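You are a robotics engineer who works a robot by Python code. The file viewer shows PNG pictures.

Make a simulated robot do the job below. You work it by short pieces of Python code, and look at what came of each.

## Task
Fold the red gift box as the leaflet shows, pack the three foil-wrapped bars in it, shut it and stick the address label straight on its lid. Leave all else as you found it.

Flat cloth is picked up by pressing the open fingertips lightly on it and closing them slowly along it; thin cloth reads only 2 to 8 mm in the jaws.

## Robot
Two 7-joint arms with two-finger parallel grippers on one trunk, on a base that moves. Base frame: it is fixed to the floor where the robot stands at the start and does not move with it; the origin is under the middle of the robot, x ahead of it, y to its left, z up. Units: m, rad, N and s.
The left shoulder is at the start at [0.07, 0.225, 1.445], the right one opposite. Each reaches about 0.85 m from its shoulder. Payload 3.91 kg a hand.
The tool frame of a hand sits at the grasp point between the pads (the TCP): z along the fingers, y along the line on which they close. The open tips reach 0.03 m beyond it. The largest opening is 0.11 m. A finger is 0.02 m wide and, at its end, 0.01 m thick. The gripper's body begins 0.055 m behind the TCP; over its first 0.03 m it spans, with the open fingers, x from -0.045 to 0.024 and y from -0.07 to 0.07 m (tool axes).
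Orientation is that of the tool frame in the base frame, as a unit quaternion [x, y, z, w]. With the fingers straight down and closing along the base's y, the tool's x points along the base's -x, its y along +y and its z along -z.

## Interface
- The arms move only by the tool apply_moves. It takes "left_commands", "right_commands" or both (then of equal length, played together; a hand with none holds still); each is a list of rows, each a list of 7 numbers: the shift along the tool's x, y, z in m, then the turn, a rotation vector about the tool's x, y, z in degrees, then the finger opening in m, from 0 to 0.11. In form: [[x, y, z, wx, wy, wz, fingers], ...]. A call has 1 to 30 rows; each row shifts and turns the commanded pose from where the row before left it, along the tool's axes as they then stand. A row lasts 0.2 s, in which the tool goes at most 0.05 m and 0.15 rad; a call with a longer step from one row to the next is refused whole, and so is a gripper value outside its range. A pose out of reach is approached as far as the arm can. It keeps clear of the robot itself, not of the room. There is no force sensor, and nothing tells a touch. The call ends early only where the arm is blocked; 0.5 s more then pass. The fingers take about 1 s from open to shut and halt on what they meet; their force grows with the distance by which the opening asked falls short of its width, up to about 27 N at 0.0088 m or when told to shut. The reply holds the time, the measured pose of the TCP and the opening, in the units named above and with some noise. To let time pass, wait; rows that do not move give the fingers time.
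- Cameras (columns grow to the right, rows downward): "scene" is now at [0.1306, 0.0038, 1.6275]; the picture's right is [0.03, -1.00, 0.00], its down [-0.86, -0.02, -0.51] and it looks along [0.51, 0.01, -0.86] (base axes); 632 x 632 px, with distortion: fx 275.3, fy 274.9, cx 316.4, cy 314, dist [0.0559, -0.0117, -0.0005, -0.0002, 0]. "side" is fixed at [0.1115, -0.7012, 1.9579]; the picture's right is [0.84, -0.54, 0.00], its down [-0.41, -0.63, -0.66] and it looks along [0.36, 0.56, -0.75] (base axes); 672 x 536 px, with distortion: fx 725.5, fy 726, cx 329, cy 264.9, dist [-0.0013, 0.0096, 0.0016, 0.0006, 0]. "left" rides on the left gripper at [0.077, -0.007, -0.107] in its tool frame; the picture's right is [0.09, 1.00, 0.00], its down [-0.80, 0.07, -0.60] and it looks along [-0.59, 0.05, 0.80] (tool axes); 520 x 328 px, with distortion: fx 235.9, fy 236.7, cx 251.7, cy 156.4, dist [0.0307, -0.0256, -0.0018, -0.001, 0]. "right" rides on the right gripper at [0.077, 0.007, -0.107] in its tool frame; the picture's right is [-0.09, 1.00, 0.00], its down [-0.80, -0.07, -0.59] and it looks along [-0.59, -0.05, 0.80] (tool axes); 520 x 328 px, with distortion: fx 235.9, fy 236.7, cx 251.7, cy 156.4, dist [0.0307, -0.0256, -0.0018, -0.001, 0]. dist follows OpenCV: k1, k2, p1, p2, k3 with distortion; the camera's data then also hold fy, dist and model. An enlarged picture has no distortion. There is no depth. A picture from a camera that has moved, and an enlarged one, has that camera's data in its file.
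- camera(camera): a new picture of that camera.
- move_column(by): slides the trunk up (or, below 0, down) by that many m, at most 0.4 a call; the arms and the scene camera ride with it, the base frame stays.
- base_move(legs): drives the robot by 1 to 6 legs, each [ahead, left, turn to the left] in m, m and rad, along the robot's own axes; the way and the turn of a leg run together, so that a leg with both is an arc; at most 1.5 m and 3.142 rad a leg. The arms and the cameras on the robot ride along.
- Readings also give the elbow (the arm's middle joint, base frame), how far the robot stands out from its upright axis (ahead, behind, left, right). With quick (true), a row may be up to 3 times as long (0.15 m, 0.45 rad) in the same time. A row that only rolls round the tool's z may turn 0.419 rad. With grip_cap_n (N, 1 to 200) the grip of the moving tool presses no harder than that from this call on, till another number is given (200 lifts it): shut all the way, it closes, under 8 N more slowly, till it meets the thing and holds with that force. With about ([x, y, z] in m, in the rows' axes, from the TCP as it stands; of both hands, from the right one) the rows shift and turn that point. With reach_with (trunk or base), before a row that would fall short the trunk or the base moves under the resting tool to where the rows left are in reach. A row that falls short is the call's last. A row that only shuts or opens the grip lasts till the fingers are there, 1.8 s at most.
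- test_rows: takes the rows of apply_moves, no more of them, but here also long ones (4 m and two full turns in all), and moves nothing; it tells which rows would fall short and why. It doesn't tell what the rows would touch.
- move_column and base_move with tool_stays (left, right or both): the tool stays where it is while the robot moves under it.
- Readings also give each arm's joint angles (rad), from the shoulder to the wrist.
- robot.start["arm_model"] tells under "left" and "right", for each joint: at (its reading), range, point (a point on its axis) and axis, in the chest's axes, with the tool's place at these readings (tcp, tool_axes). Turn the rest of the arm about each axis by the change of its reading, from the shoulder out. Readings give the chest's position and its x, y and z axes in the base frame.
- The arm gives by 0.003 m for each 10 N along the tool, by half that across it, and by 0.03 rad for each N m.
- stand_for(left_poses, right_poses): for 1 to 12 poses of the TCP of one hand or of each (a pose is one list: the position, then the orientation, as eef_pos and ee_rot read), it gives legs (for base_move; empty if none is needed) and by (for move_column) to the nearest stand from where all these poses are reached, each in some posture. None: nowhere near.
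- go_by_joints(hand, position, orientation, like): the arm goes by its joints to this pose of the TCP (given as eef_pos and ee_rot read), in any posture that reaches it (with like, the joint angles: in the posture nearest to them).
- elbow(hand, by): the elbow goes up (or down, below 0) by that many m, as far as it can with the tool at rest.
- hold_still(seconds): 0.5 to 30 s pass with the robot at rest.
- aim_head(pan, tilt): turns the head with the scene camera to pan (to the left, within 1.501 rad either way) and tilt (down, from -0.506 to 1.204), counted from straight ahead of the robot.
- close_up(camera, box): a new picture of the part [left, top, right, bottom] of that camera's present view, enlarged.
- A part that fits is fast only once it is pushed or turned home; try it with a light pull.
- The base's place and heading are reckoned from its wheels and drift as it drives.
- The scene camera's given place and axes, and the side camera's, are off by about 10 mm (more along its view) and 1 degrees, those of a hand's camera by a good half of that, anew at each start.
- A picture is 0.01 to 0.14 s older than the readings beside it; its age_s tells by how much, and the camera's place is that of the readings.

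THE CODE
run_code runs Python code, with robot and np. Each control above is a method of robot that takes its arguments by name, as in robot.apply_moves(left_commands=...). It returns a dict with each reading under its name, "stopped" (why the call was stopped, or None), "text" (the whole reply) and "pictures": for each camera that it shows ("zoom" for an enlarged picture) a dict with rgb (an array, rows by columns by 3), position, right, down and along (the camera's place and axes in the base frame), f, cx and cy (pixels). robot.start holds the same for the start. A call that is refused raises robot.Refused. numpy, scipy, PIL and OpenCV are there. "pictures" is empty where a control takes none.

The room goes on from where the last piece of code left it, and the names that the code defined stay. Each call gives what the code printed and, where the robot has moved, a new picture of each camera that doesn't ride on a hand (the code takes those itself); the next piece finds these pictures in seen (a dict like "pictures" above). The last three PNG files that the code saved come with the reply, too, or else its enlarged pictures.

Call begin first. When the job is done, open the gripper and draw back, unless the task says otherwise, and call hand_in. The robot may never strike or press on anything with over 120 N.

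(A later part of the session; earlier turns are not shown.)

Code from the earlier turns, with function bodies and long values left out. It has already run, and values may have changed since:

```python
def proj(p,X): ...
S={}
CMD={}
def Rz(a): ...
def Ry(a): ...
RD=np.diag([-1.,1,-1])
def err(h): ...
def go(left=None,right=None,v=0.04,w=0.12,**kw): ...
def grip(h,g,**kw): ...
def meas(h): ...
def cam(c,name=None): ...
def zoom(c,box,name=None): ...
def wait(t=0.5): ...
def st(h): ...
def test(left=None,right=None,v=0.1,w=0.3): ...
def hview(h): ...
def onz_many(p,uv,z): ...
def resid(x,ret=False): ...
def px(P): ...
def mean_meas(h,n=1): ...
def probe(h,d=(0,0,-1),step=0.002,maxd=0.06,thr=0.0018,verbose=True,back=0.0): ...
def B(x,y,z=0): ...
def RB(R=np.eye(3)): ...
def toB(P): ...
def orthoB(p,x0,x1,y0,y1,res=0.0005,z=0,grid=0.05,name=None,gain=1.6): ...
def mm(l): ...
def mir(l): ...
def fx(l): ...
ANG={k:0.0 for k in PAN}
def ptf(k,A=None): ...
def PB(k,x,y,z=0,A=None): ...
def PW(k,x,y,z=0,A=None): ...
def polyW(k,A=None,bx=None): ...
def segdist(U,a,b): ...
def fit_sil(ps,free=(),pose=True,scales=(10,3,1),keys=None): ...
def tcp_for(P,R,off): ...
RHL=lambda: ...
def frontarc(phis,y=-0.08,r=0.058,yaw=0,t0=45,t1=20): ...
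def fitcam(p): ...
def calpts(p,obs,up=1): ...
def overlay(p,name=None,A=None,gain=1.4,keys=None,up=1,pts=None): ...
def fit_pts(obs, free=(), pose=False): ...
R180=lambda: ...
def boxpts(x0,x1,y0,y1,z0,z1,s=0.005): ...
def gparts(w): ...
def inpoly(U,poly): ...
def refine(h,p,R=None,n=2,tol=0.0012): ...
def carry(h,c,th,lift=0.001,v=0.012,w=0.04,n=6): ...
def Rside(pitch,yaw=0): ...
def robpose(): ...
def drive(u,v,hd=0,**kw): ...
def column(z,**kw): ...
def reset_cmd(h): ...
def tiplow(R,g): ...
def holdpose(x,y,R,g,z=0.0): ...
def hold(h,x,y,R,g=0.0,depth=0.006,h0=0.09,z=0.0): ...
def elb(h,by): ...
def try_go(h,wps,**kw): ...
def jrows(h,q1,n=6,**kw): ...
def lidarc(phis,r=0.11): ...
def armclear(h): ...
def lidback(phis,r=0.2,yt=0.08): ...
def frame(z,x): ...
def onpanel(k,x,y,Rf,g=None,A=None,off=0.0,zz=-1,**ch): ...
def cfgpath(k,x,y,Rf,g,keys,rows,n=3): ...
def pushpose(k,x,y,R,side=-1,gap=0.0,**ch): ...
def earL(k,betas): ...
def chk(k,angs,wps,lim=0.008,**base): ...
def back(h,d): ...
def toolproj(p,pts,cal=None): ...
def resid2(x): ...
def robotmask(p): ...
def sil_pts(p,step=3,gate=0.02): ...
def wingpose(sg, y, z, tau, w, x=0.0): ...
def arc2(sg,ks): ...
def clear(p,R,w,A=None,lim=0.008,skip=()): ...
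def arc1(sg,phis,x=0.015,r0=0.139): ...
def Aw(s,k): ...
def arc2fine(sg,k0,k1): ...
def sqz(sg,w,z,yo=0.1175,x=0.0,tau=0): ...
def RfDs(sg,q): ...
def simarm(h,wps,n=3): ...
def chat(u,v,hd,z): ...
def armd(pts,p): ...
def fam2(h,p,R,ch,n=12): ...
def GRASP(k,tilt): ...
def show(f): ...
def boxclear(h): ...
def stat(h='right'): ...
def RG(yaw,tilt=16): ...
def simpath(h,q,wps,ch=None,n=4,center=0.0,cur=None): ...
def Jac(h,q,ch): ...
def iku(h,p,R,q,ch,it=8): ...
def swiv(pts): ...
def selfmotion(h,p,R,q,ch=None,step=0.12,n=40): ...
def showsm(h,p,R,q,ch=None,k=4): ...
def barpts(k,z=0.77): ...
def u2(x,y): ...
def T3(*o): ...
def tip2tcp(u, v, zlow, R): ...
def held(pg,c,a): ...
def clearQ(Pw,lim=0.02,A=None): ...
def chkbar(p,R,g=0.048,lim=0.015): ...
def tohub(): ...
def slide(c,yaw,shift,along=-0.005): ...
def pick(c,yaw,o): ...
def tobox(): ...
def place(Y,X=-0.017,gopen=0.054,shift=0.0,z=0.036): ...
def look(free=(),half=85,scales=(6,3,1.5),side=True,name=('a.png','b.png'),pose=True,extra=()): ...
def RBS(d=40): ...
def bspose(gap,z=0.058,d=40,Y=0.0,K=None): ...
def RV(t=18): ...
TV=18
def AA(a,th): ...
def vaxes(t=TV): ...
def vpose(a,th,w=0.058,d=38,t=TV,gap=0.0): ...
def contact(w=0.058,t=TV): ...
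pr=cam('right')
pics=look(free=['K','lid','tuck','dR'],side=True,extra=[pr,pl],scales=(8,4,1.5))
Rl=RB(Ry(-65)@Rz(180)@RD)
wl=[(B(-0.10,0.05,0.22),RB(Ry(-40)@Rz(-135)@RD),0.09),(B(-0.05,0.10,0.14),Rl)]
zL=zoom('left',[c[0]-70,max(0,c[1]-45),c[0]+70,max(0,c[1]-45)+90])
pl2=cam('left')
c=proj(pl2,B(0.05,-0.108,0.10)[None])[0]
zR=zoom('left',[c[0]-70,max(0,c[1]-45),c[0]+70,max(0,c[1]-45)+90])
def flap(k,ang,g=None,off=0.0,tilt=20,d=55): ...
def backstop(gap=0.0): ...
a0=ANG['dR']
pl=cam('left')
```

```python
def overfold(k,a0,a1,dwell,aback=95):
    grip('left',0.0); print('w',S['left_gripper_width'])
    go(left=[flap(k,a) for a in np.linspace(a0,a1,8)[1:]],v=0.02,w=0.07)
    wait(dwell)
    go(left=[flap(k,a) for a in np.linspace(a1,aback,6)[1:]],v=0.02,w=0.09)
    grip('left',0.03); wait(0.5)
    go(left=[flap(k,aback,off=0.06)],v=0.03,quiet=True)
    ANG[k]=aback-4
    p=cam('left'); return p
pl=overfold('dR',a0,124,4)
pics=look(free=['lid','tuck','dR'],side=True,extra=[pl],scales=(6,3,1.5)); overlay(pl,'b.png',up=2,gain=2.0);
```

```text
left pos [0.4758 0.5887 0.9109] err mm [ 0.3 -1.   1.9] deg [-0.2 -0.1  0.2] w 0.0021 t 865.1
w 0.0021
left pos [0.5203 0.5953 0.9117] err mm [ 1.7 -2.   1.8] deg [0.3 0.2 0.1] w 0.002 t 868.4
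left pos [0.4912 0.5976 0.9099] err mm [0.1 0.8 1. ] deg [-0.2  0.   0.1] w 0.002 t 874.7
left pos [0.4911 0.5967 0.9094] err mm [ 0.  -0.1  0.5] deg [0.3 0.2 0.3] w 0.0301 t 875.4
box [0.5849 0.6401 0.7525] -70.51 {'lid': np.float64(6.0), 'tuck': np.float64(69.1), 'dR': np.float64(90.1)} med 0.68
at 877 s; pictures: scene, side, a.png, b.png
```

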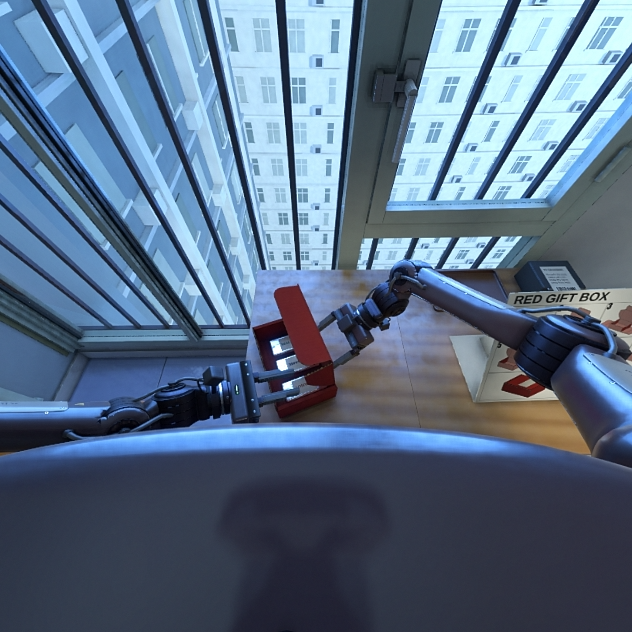

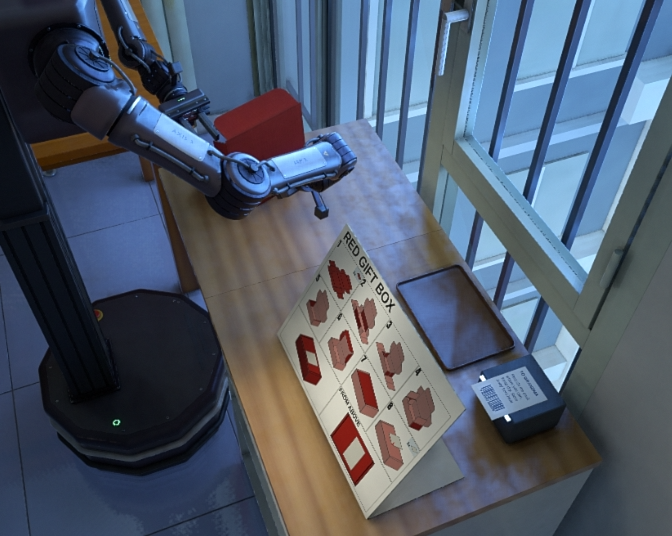

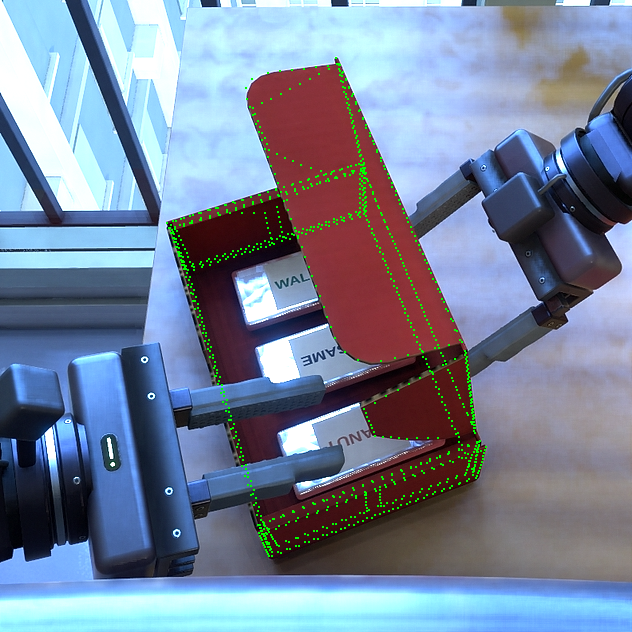

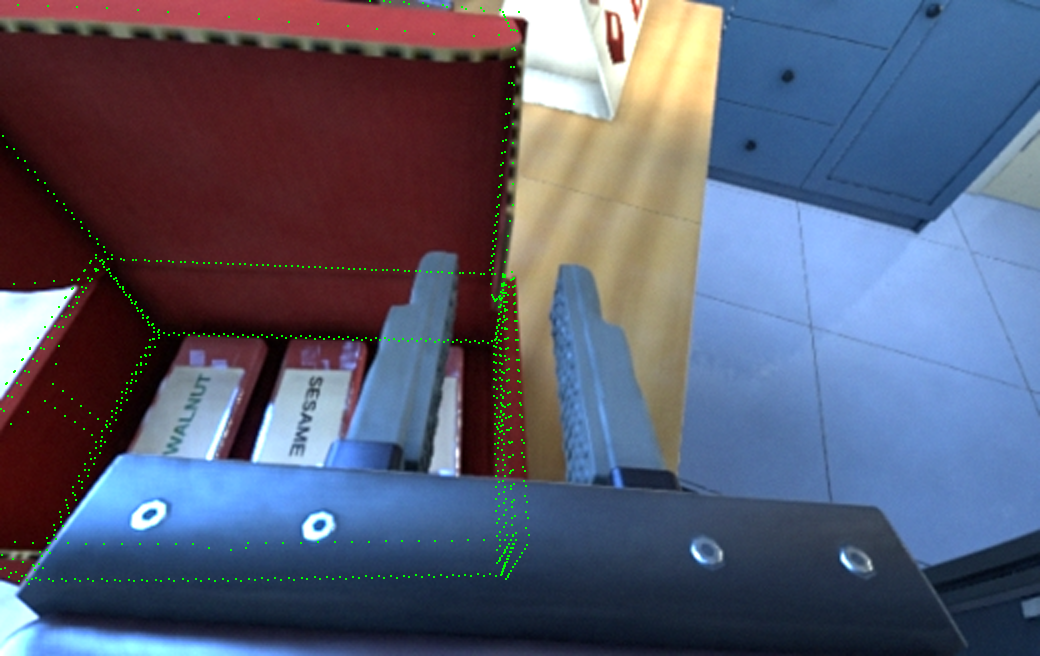

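```python
a0=82; ANG['dL']=a0
go(left=[flap('dL',a0,0.03,off=0.06)],quiet=True); go(left=[flap('dL',a0)],v=0.015)
pl=cam('left'); overlay(pl,'c.png',up=2,gain=2.0)
pl=overfold('dL',a0,123,4)
pics=look(free=['lid','tuck','dL'],side=True,extra=[pl],scales=(6,3,1.5)); overlay(pl,'b.png',up=2,gain=2.0);
```

```text
left pos [0.6938 0.6697 0.9097] err mm [-0.3  0.3  0.9] deg [-0.2  0.3 -0. ] w 0.0301 t 879.7
left pos [0.6937 0.6705 0.9089] err mm [-0.3  1.1  0.1] deg [ 0.   0.2 -0.1] w 0.0023 t 880.6
w 0.0023
left pos [0.6622 0.6489 0.9113] err mm [ 0.8 -0.1  1.6] deg [ 0.3 -0.1  0.1] w 0.0022 t 883.8
left pos [0.6818 0.6664 0.9103] err mm [-0.4  0.8  1.6] deg [-0.2  0.   0.2] w 0.0022 t 890.2
left pos [0.6817 0.6658 0.91  ] err mm [-0.5  0.3  1.3] deg [-0.2  0.2  0.2] w 0.0303 t 891.2
box [0.5867 0.6388 0.7525] -69.77 {'lid': np.float64(6.3), 'tuck': np.float64(70.6), 'dL': np.float64(90.1)} med 0.81
at 893 s; pictures: scene, side, c.png, a.png, b.png
```

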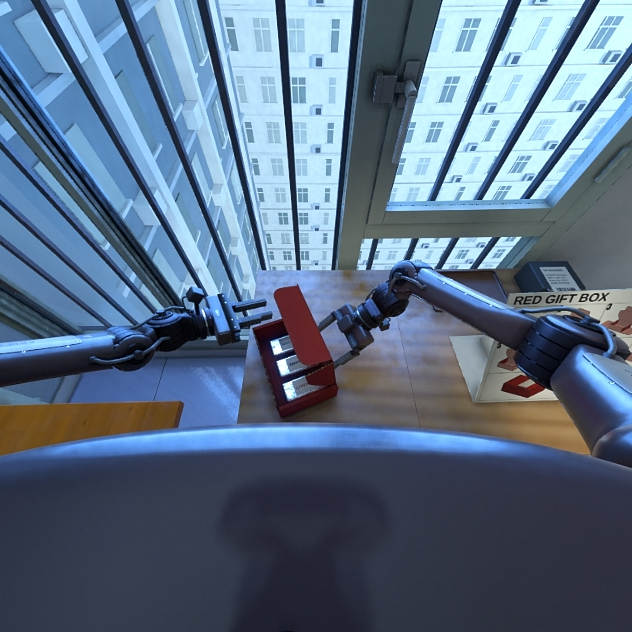

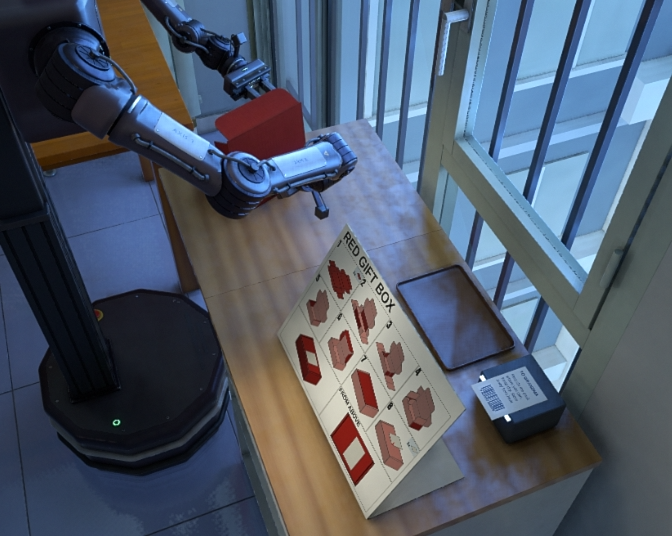

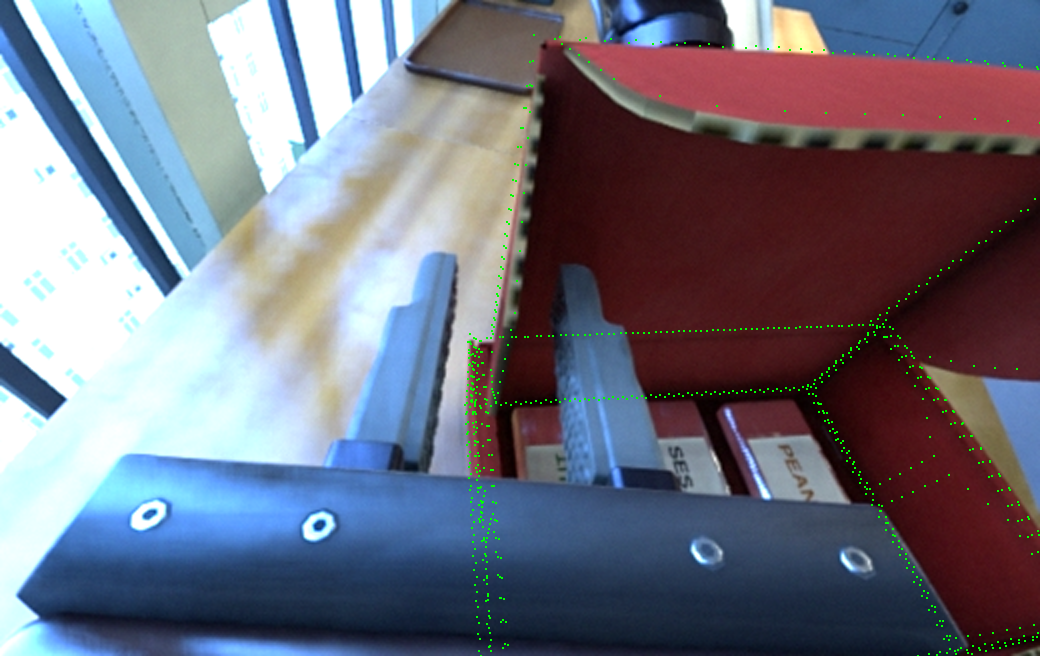

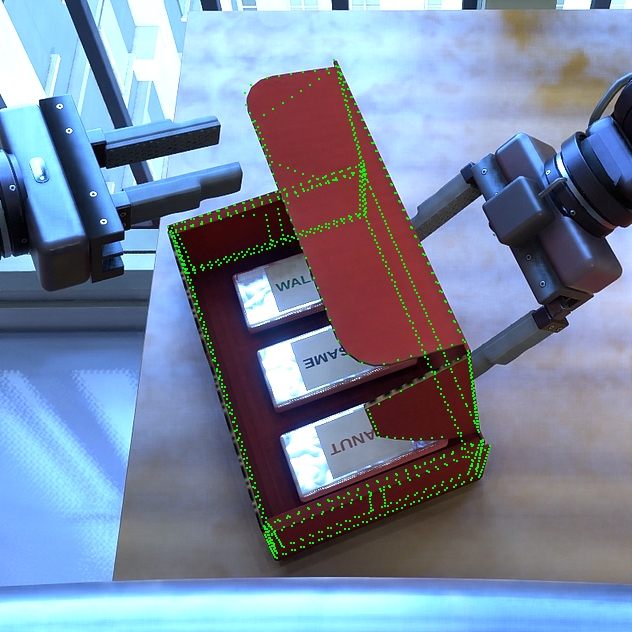

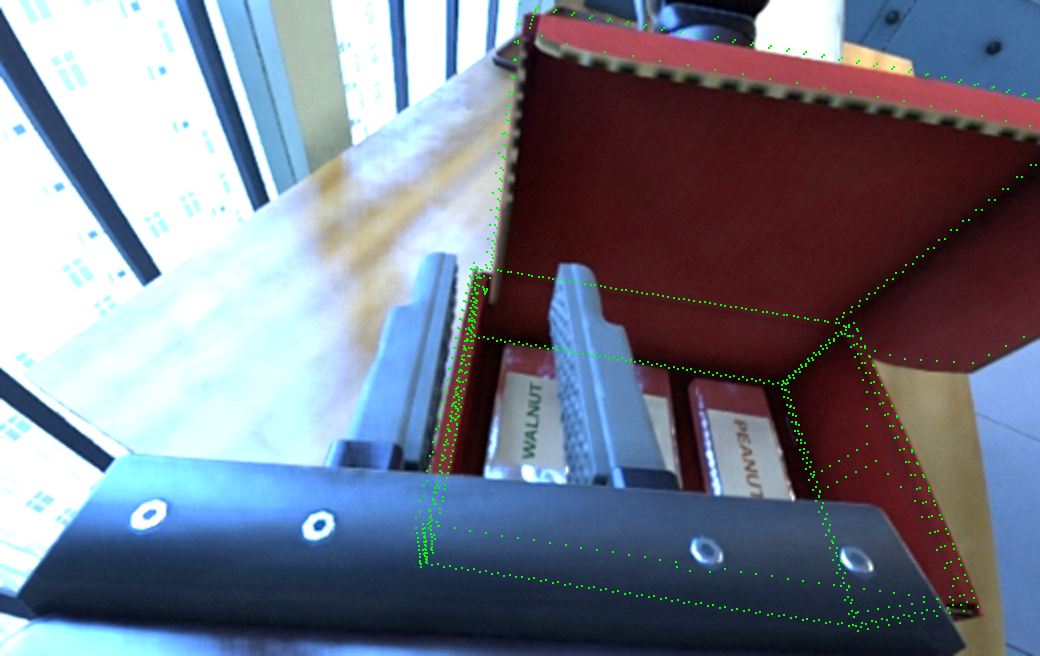

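```python
ANG['tuck']=71.0; a_0=ANG['K']+ANG['lid']
print(np.round(toB(meas('right')[0]+0.03*meas('right')[1][:,2]-0.01*meas('right')[1][:,0])*1000,1))
wl=[(B(-0.11,0.08,0.21),RB(Ry(-45)@Rz(-150)@RD),0.058),(B(-0.10,0.02,0.28),RV()),(vpose(a_0,71,gap=0.012)[0]+[0,0,0.025],RV())]
for w_ in wl: print(clear(w_[0],w_[1],0.058,lim=0.02))
test(left=wl); go(left=wl,quiet=True); go(left=[vpose(a_0,71,gap=0.005)],v=0.012)
go(left=[vpose(a,th) for a,th in [(a_0,72),(104,75),(112,78),(119,81)]],v=0.012); print(err('left'))
assert np.linalg.norm(err('left')[0])<0.004
go(left=[vpose(a,th) for a,th in [(125,84)]],v=0.012); print(err('left'))
ANG.update(AA(125,84)); pl=cam('left')
pics=look(free=['lid','tuck'],side=True,extra=[pl]); print('a',ANG['K']+ANG['lid']); contact()
overlay(pl,'c.png',up=2,gain=2.0);
```

```text
[75.1 -2.9 57.7]
{}
{}
{}
every row is in reach
left pos [0.6012 0.6043 1.0229] err mm [ 1.2  1.6 -0.2] deg [ 0.2  0.1 -0.1] w 0.0584 t 899.0
left pos [0.5809 0.6547 0.9758] err mm [-0.8  2.3  1. ] deg [ 0.2  0.1 -0.1] w 0.0581 t 901.0
(array([-0.0008,  0.0023,  0.001 ]), array([ 0.2109,  0.0897, -0.0734]))
left pos [0.5782 0.6641 0.9621] err mm [0.2 1.9 0.8] deg [ 0.3 -0.  -0.2] w 0.0583 t 901.9
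(array([0.0002, 0.0019, 0.0008]), array([ 0.2642, -0.0314, -0.1765]))
box [0.5858 0.6401 0.7525] -69.41 {'lid': np.float64(31.9), 'tuck': np.float64(83.1)} med 0.88
a 122.42104970036576
in d 44.6 gap -2.3; out d 54.5 gap -1.0; far: s 134.0 gap 11.0
at 902 s; pictures: scene, side, a.png, b.png, c.png
```

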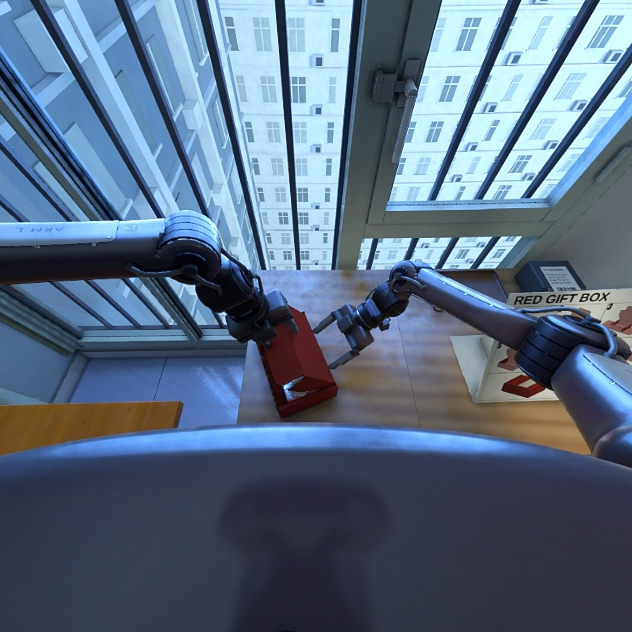

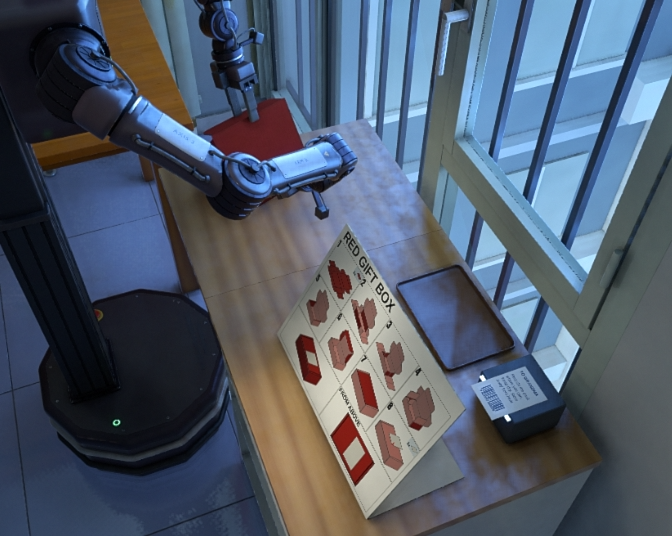

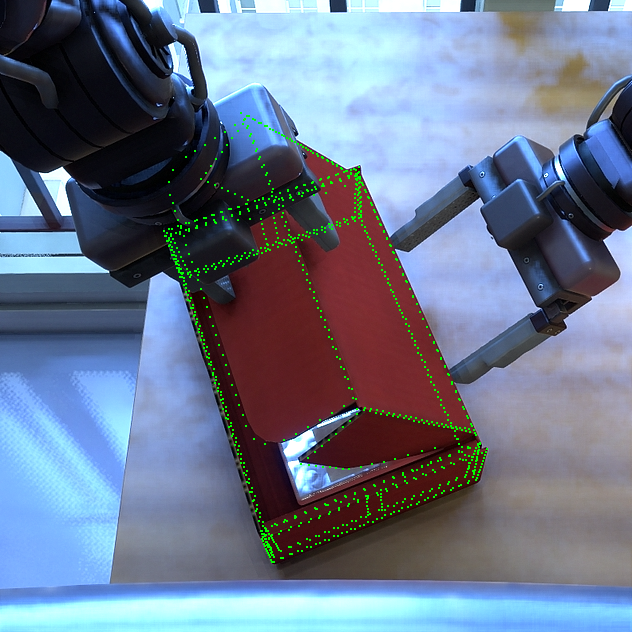

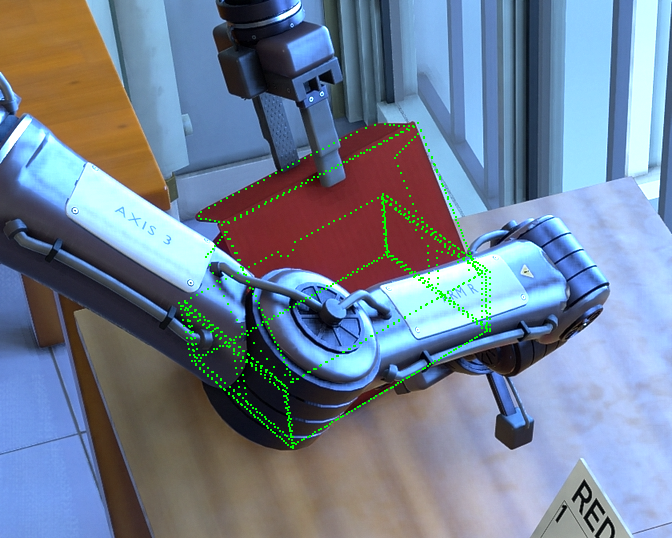

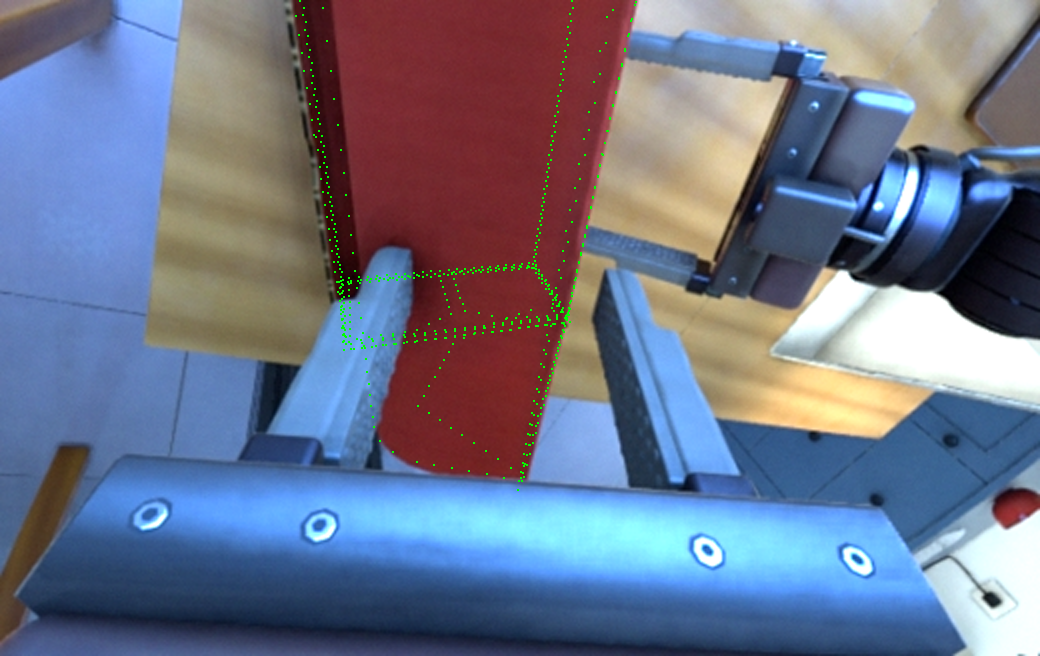

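```python
fit_sil([pics[0],pl,cam('right')],free=['lid','tuck'],scales=(4,2,1)); contact()
go(left=[vpose(a,th,d=d) for a,th,d in [(130,87,40),(136,93,40),(141,98,39),(145,103,38),(148,106,38)]],v=0.014); print(err('left'))
ANG.update(AA(148,106)); pl=cam('left'); pr=cam('right')
pics=look(free=['lid','tuck'],side=False,extra=[pl,pr]); print('a',ANG['K']+ANG['lid']); contact()
print('tip',np.round(toB(PW('tuck',355.5,0,-2))*1000,1))
overlay(pl,'b.png',up=2,gain=2.0);
zz=zoom('left',[150,0,330,200]); overlay(zz,'c.png',keys=[],gain=2.0,up=2);
```

```text
box [0.5862 0.6404 0.7525] -69.56 {'lid': np.float64(31.7), 'tuck': np.float64(88.1)} med 0.89
in d 45.0 gap 1.2; out d 54.8 gap 3.4; far: s 133.9 gap 10.6
left pos [0.5718 0.6828 0.9014] err mm [0.4 2.8 0.6] deg [0.3 0.1 0.2] w 0.0589 t 903.6
(array([0.0004, 0.0028, 0.0006]), array([0.331 , 0.0817, 0.1896]))
box [0.586  0.6388 0.7525] -69.37 {'lid': np.float64(55.1), 'tuck': np.float64(114.7)} med 0.33
a 145.6499021044289
in d 43.4 gap 11.0; out d 48.1 gap 19.9; far: s 101.3 gap 1.1
tip [-57.9  -0.   87.6]
at 904 s; pictures: scene, side, a.png, b.png, c.png
```

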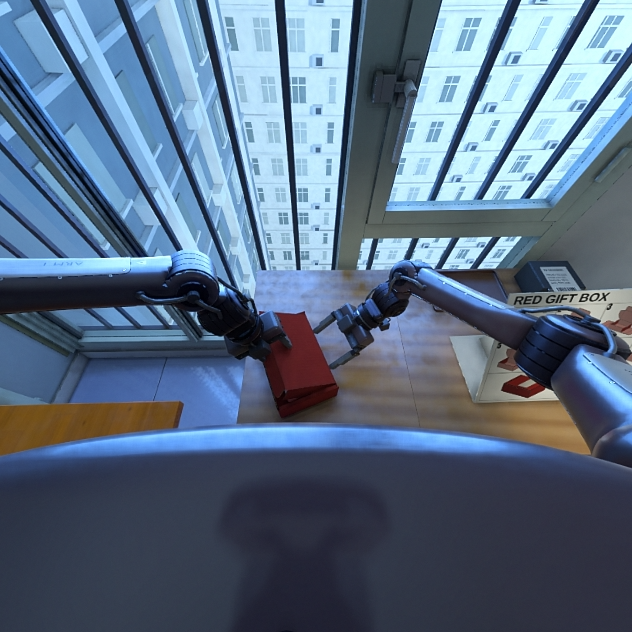

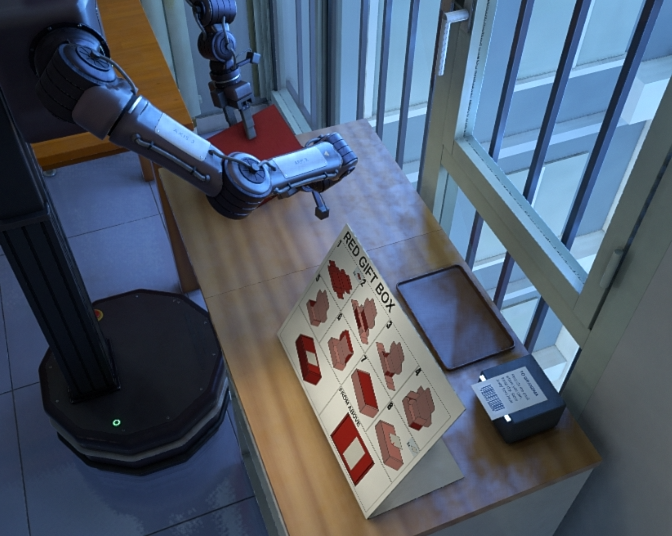

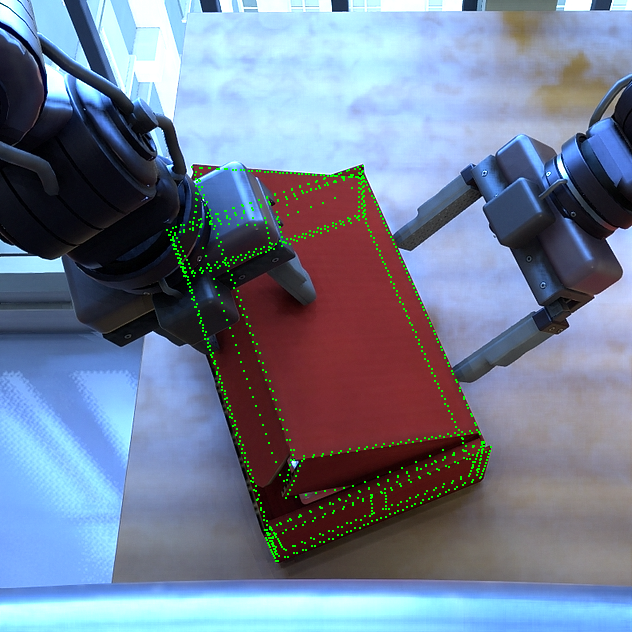

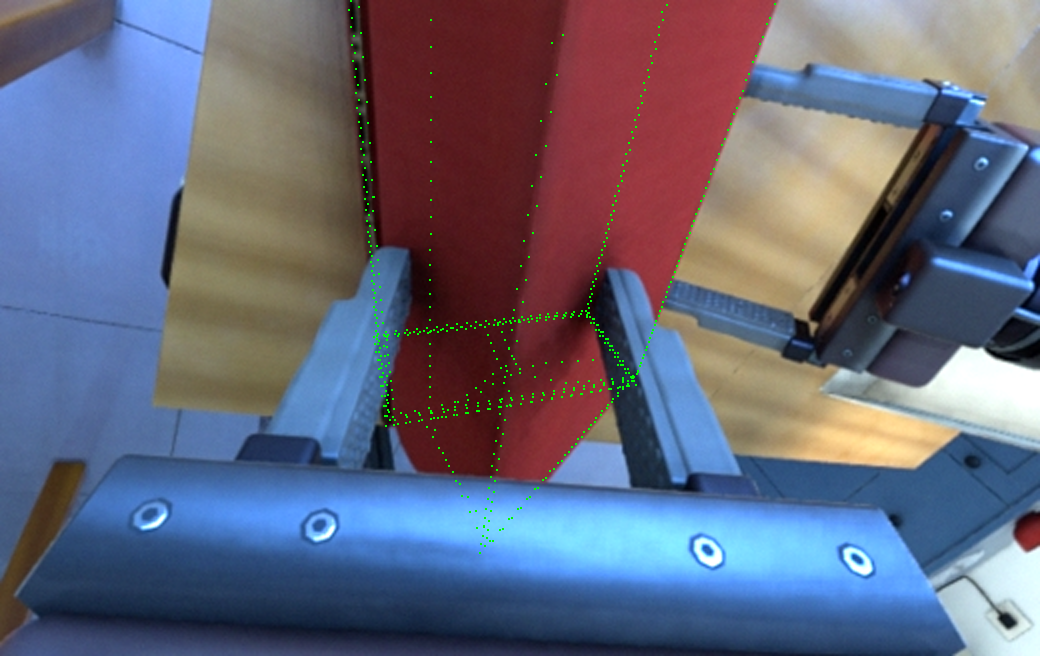

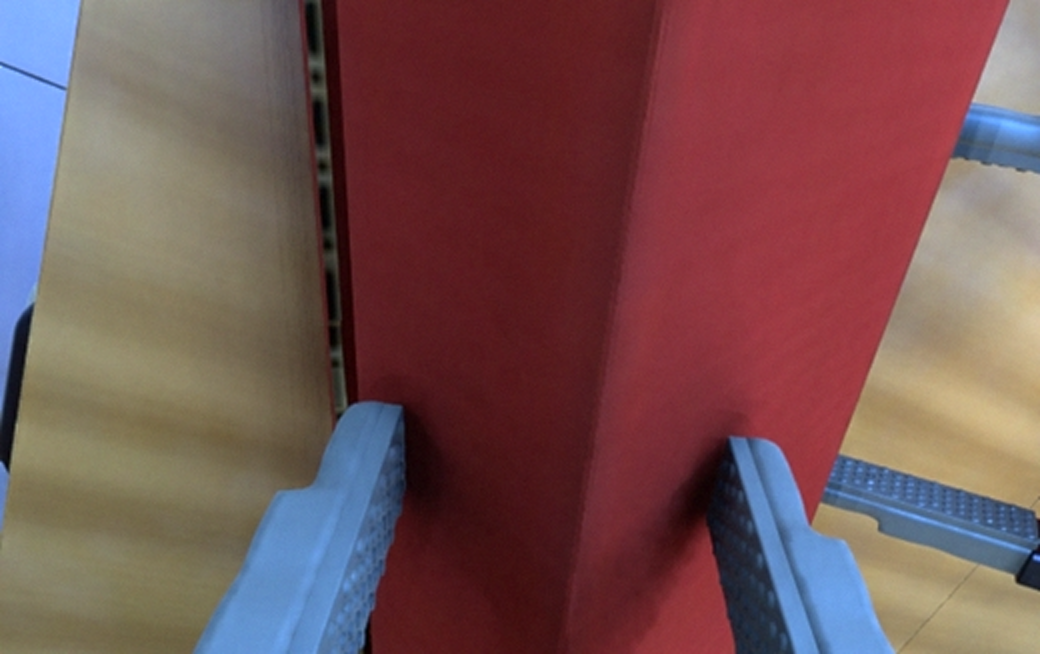

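```python
ANG['tuck']=101.5
def vpose2(a,th,w,t=TV,ox=0.0):
    A=AA(a,th); c,z=vaxes(t); al=(a+th-180)-t      # angle at tuck contact
    d=w*np.sin(np.radians(180-(180-th)-al))/np.sin(np.radians(180-th))*1000
    Pin=PW('tuck',290+d-2,0,-2,A)
    return (Pin+c*w/2-0.03*z+RB(np.array([ox,0,0])),RV(t),w)
print(np.round(toB(CMD['left'][0])*1000,1),np.round(toB(meas('left')[0])*1000,1),np.round(toB(vpose2(145.6,101.5,0.0589)[0])*1000,1))
ox=(toB(CMD['left'][0])-toB(vpose2(145.6,101.5,0.058)[0]))[0]; print('ox',ox)
ox=0.004
go(left=[vpose2(147,106.5,0.058,ox=ox)],v=0.006)
z1=zoom('left',[150,0,330,200]); overlay(z1,'a.png',keys=[],gain=2.0,up=2)
```

```text
[-43.7   0.9 148.3] [-46.1   2.3 148.9] [-45.8  -0.  148.1]
ox 0.0022319707474685382
left pos [0.5716 0.6787 0.8973] err mm [-0.6  3.1  1. ] deg [ 0.   0.3 -0.1] w 0.0583 t 904.6
at 905 s; pictures: scene, side, a.png
```

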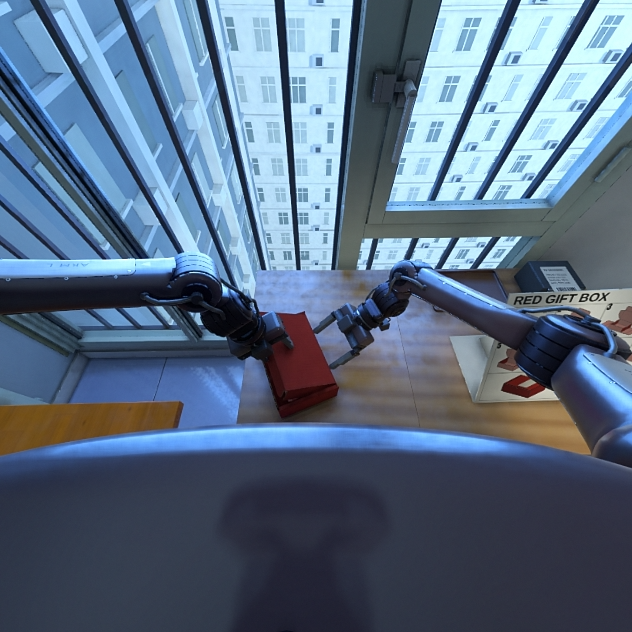

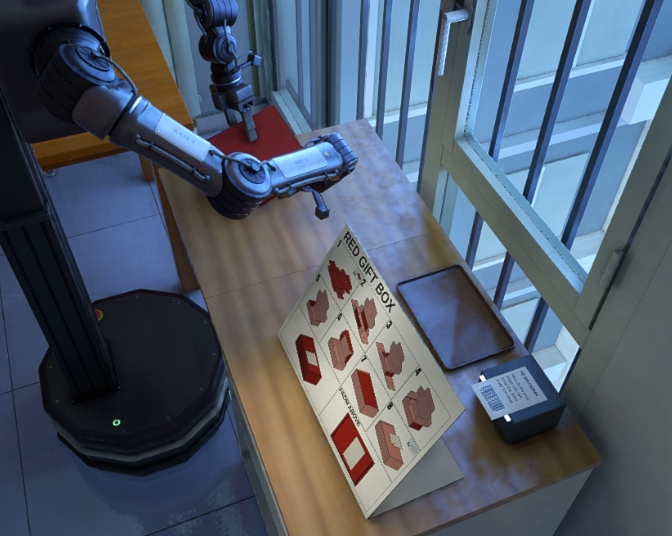

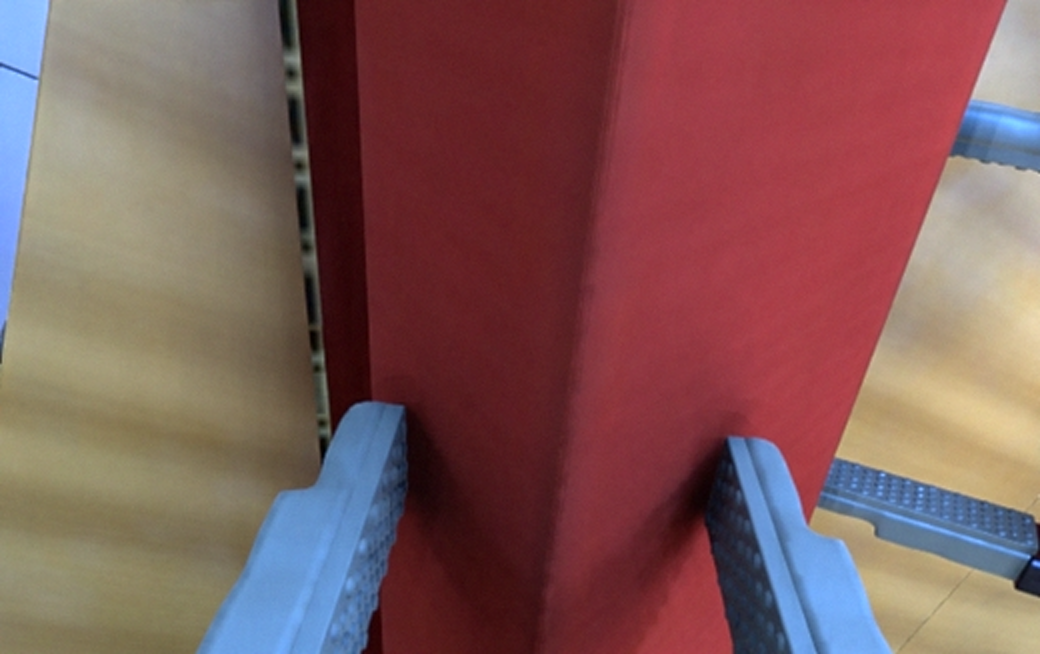

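```python
go(left=[vpose2(a,th,0.058,ox=ox) for a,th in [(150,106),(153,105),(156,104),(158.5,102.5)]],v=0.012)
z1=zoom('left',[150,0,330,200]); overlay(z1,'a.png',keys=[],gain=2.0,up=2)
ANG.update(AA(158.5,102)); contact()
assert np.linalg.norm(err('left')[0])<0.0045
c_,z_=vaxes(); Pfar=CMD['left'][0]+0.03*z_+c_*0.029
Rk,tk=ptf('lid'); Lf=(toB(Pfar)-tk)@Rk*1000; print('far finger on lid',Lf)
def lpose(a,w,s=None,zl=None):
    P=PW('lid',Lf[0] if s is None else s,0,Lf[2] if zl is None else zl,AA(a,95)); return (P-c_*w/2-0.03*z_,RV(),w)
go(left=[lpose(a,w) for a,w in [(159.5,0.066),(160.5,0.075),(161.5,0.085),(162.5,0.095)]],v=0.004); wait(0.5)
ANG.update(AA(162.5,99)); pl=cam('left'); pr=cam('right')
pics=look(free=['lid'],side=False,extra=[pl,pr],name=('b.png',)); print('a',ANG['K']+ANG['lid']); contact()
overlay(pl,'c.png',up=2,gain=2.0,keys=[]);
```

```text
left pos [0.5705 0.6841 0.8807] err mm [0.5 2.8 2.4] deg [-0.4  0.1 -0.1] w 0.0589 t 905.8
in d 33.3 gap -1.2; out d 37.9 gap 7.7; far: s 91.9 gap 4.0
far finger on lid [234.7544   0.      -4.2022]
left pos [0.5633 0.7011 0.8685] err mm [0.3 1.3 1.8] deg [-0.1 -0.1 -0.2] w 0.0956 t 907.7
box [0.5844 0.6429 0.7525] -69.27 {'lid': np.float64(68.2)} med 0.34
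a 158.72680979190943
in d 57.0 gap 24.3; out d 62.0 gap 32.9; far: s 86.6 gap -0.7
at 908 s; pictures: scene, side, a.png, b.png, c.png
```

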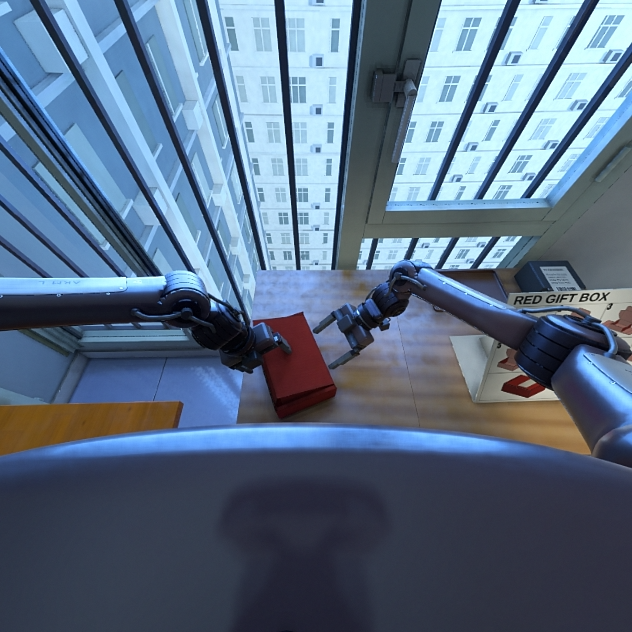

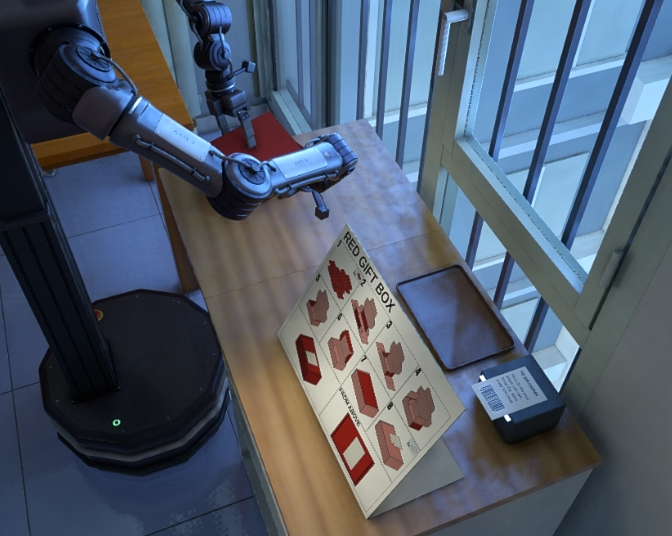

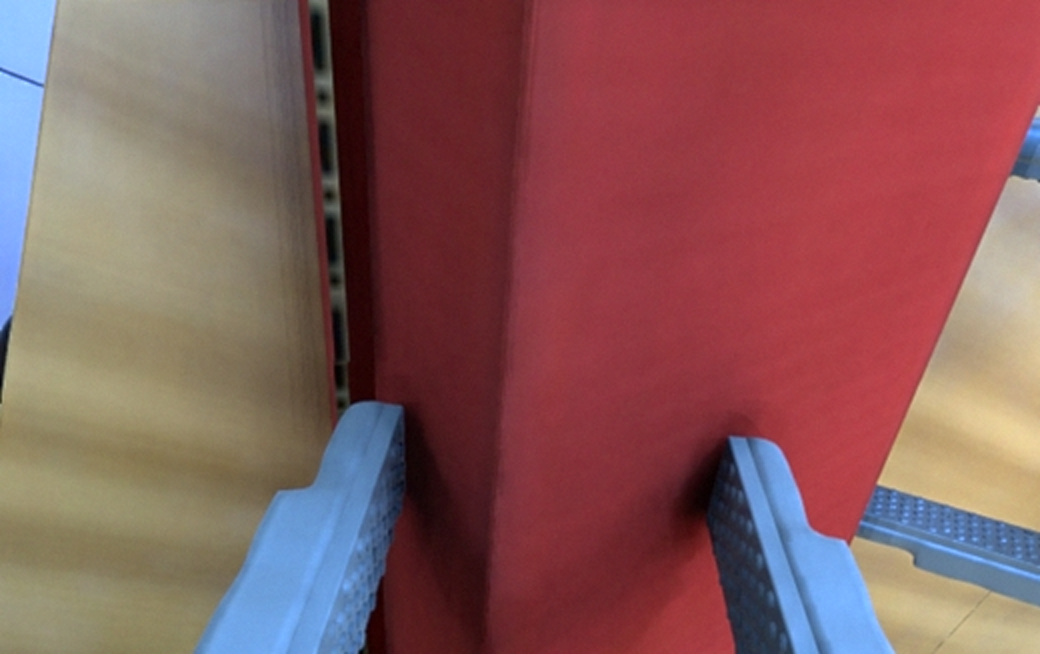

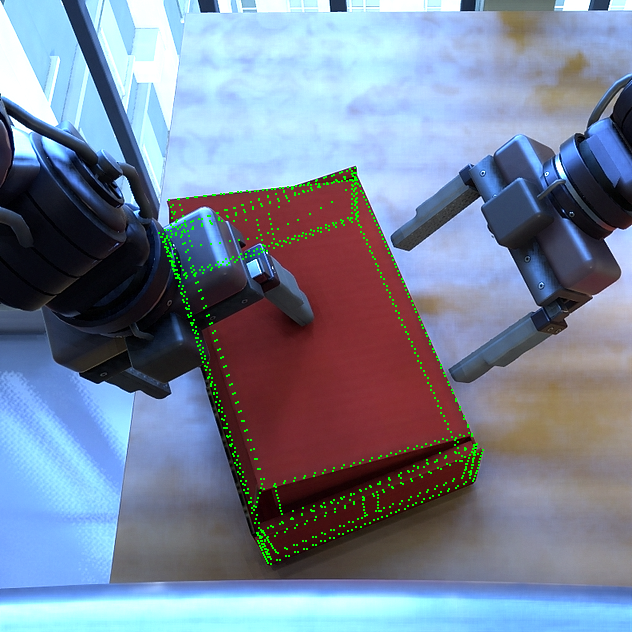

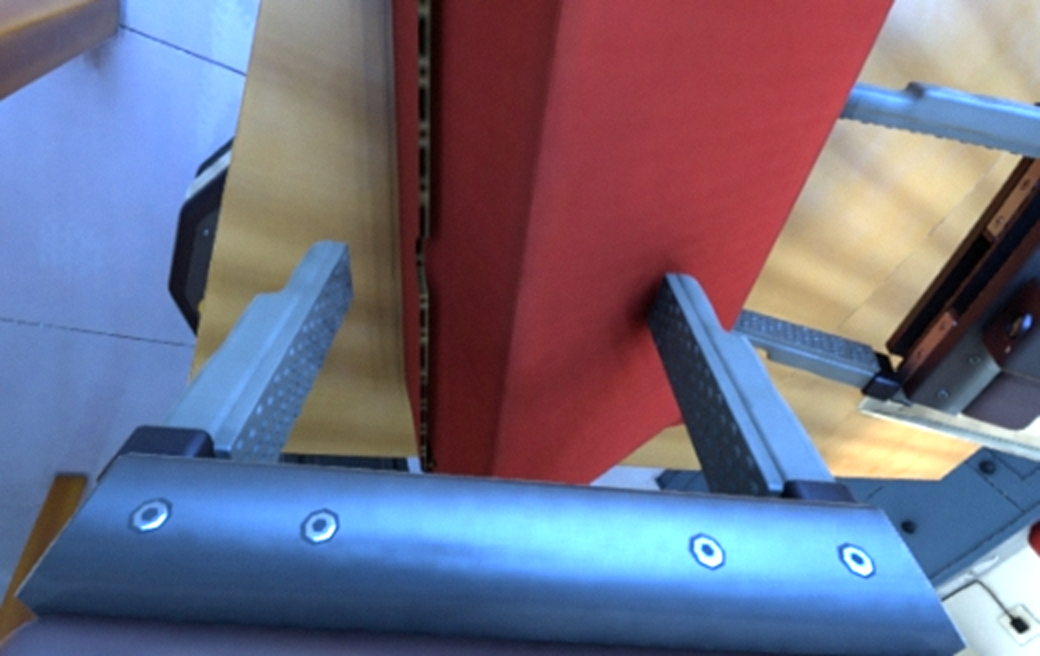

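```python
c_,z_=vaxes(); Pfar=CMD['left'][0]+0.03*z_+c_*0.0475
Rk,tk=ptf('lid'); Lf=(toB(Pfar)-tk)@Rk*1000; print('far finger on lid',Lf)
for a in (164,169,174):
    go(left=[lpose(a,0.095)],v=0.008)
    assert np.linalg.norm(err('left')[0])<0.005
ANG.update(AA(174,94)); pl=cam('left'); pr=cam('right')
pics=look(free=['lid'],side=False,extra=[pl,pr],name=('b.png',)); print('a',ANG['K']+ANG['lid']); contact()
overlay(pl,'c.png',up=2,gain=2.0,keys=[]);
```

```text
far finger on lid [230.7164   0.1716   0.0994]
left pos [0.5624 0.7041 0.8607] err mm [0.5 2.1 1.4] deg [-0.1 -0.1 -0.3] w 0.0955 t 908.6
left pos [0.5606 0.7057 0.8536] err mm [-0.8  2.1  1.6] deg [ 0.  -0.1 -0.2] w 0.0956 t 909.3
left pos [0.5609 0.7058 0.8453] err mm [-0.1  1.3  0.6] deg [ 0.1 -0.  -0.3] w 0.0952 t 909.8
box [0.5845 0.6434 0.7525] -69.35 {'lid': np.float64(82.9)} med 0.35
a 173.4377736567668
in d 38.9 gap 29.9; out d 42.4 gap 39.3; far: s 86.0 gap -2.4
at 910 s; pictures: scene, side, b.png, c.png
```

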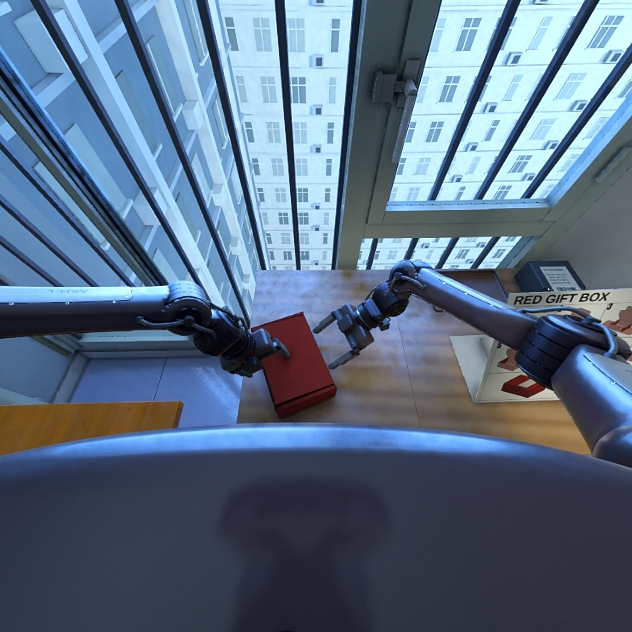

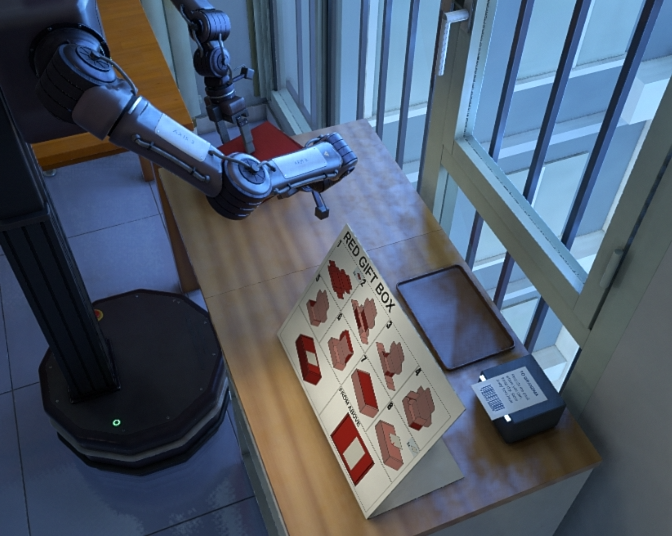

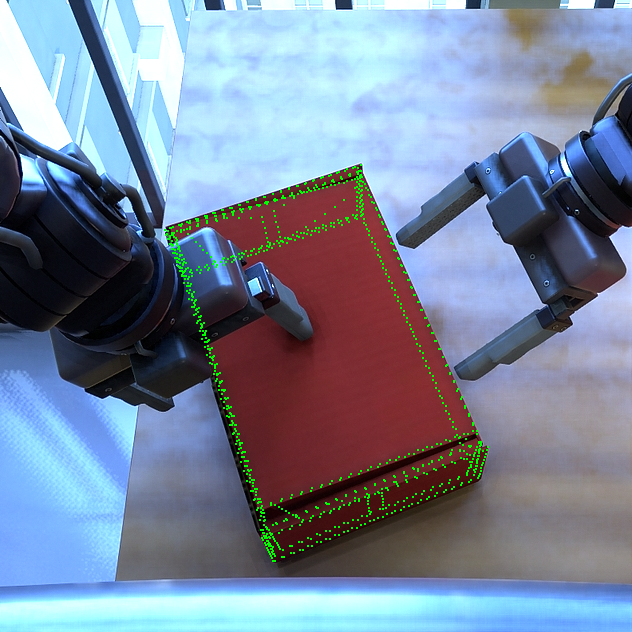

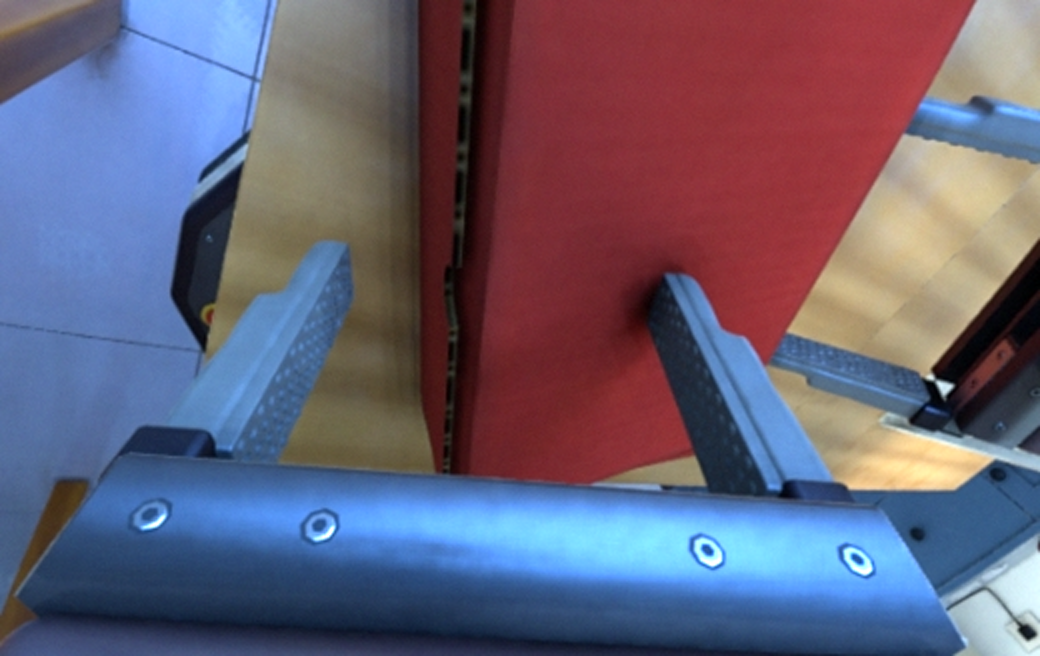

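```python
for a in (178,180,182,183.5,185):
    go(left=[lpose(a,0.095)],v=0.004); 
    p,R=meas('left'); print('   a',a,'finger z %.1f'%(toB(p+0.03*R[:,2]+c_*0.0475)[2]*1000))
    if err('left')[0][2]>0.0035: break
ANG.update(AA(180,90)); pl=cam('left'); pr=cam('right')
pics=look(free=['lid'],side=False,extra=[pl,pr],name=('b.png',)); print('a',ANG['K']+ANG['lid']); contact()
overlay(pl,'c.png',up=2,gain=2.0,keys=[]); overlay(pics[0],'b.png',keys=[]);
```

```text
left pos [0.5608 0.7055 0.8407] err mm [-0.3  0.1  2. ] deg [ 0.  -0.1 -0.1] w 0.0953 t 910.5
   a 178 finger z 74.3
left pos [0.5626 0.7065 0.8367] err mm [1.5 1.1 0.9] deg [ 0.2 -0.1 -0.2] w 0.0953 t 911.2
   a 180 finger z 70.3
left pos [0.562  0.7063 0.8353] err mm [0.8 0.9 2.5] deg [ 0.  -0.  -0.3] w 0.0953 t 911.6
   a 182 finger z 68.9
left pos [0.5603 0.7069 0.8344] err mm [-0.9  1.7  3.8] deg [-0.3 -0.3 -0.2] w 0.0953 t 912.1
   a 183.5 finger z 68.1
box [0.5845 0.643  0.7525] -69.54 {'lid': np.float64(89.5)} med 0.23
a 179.97629189937902
in d 31.9 gap 32.0; out d 35.0 gap 41.6; far: s 86.9 gap -3.4
at 912 s; pictures: scene, side, c.png, b.png
```

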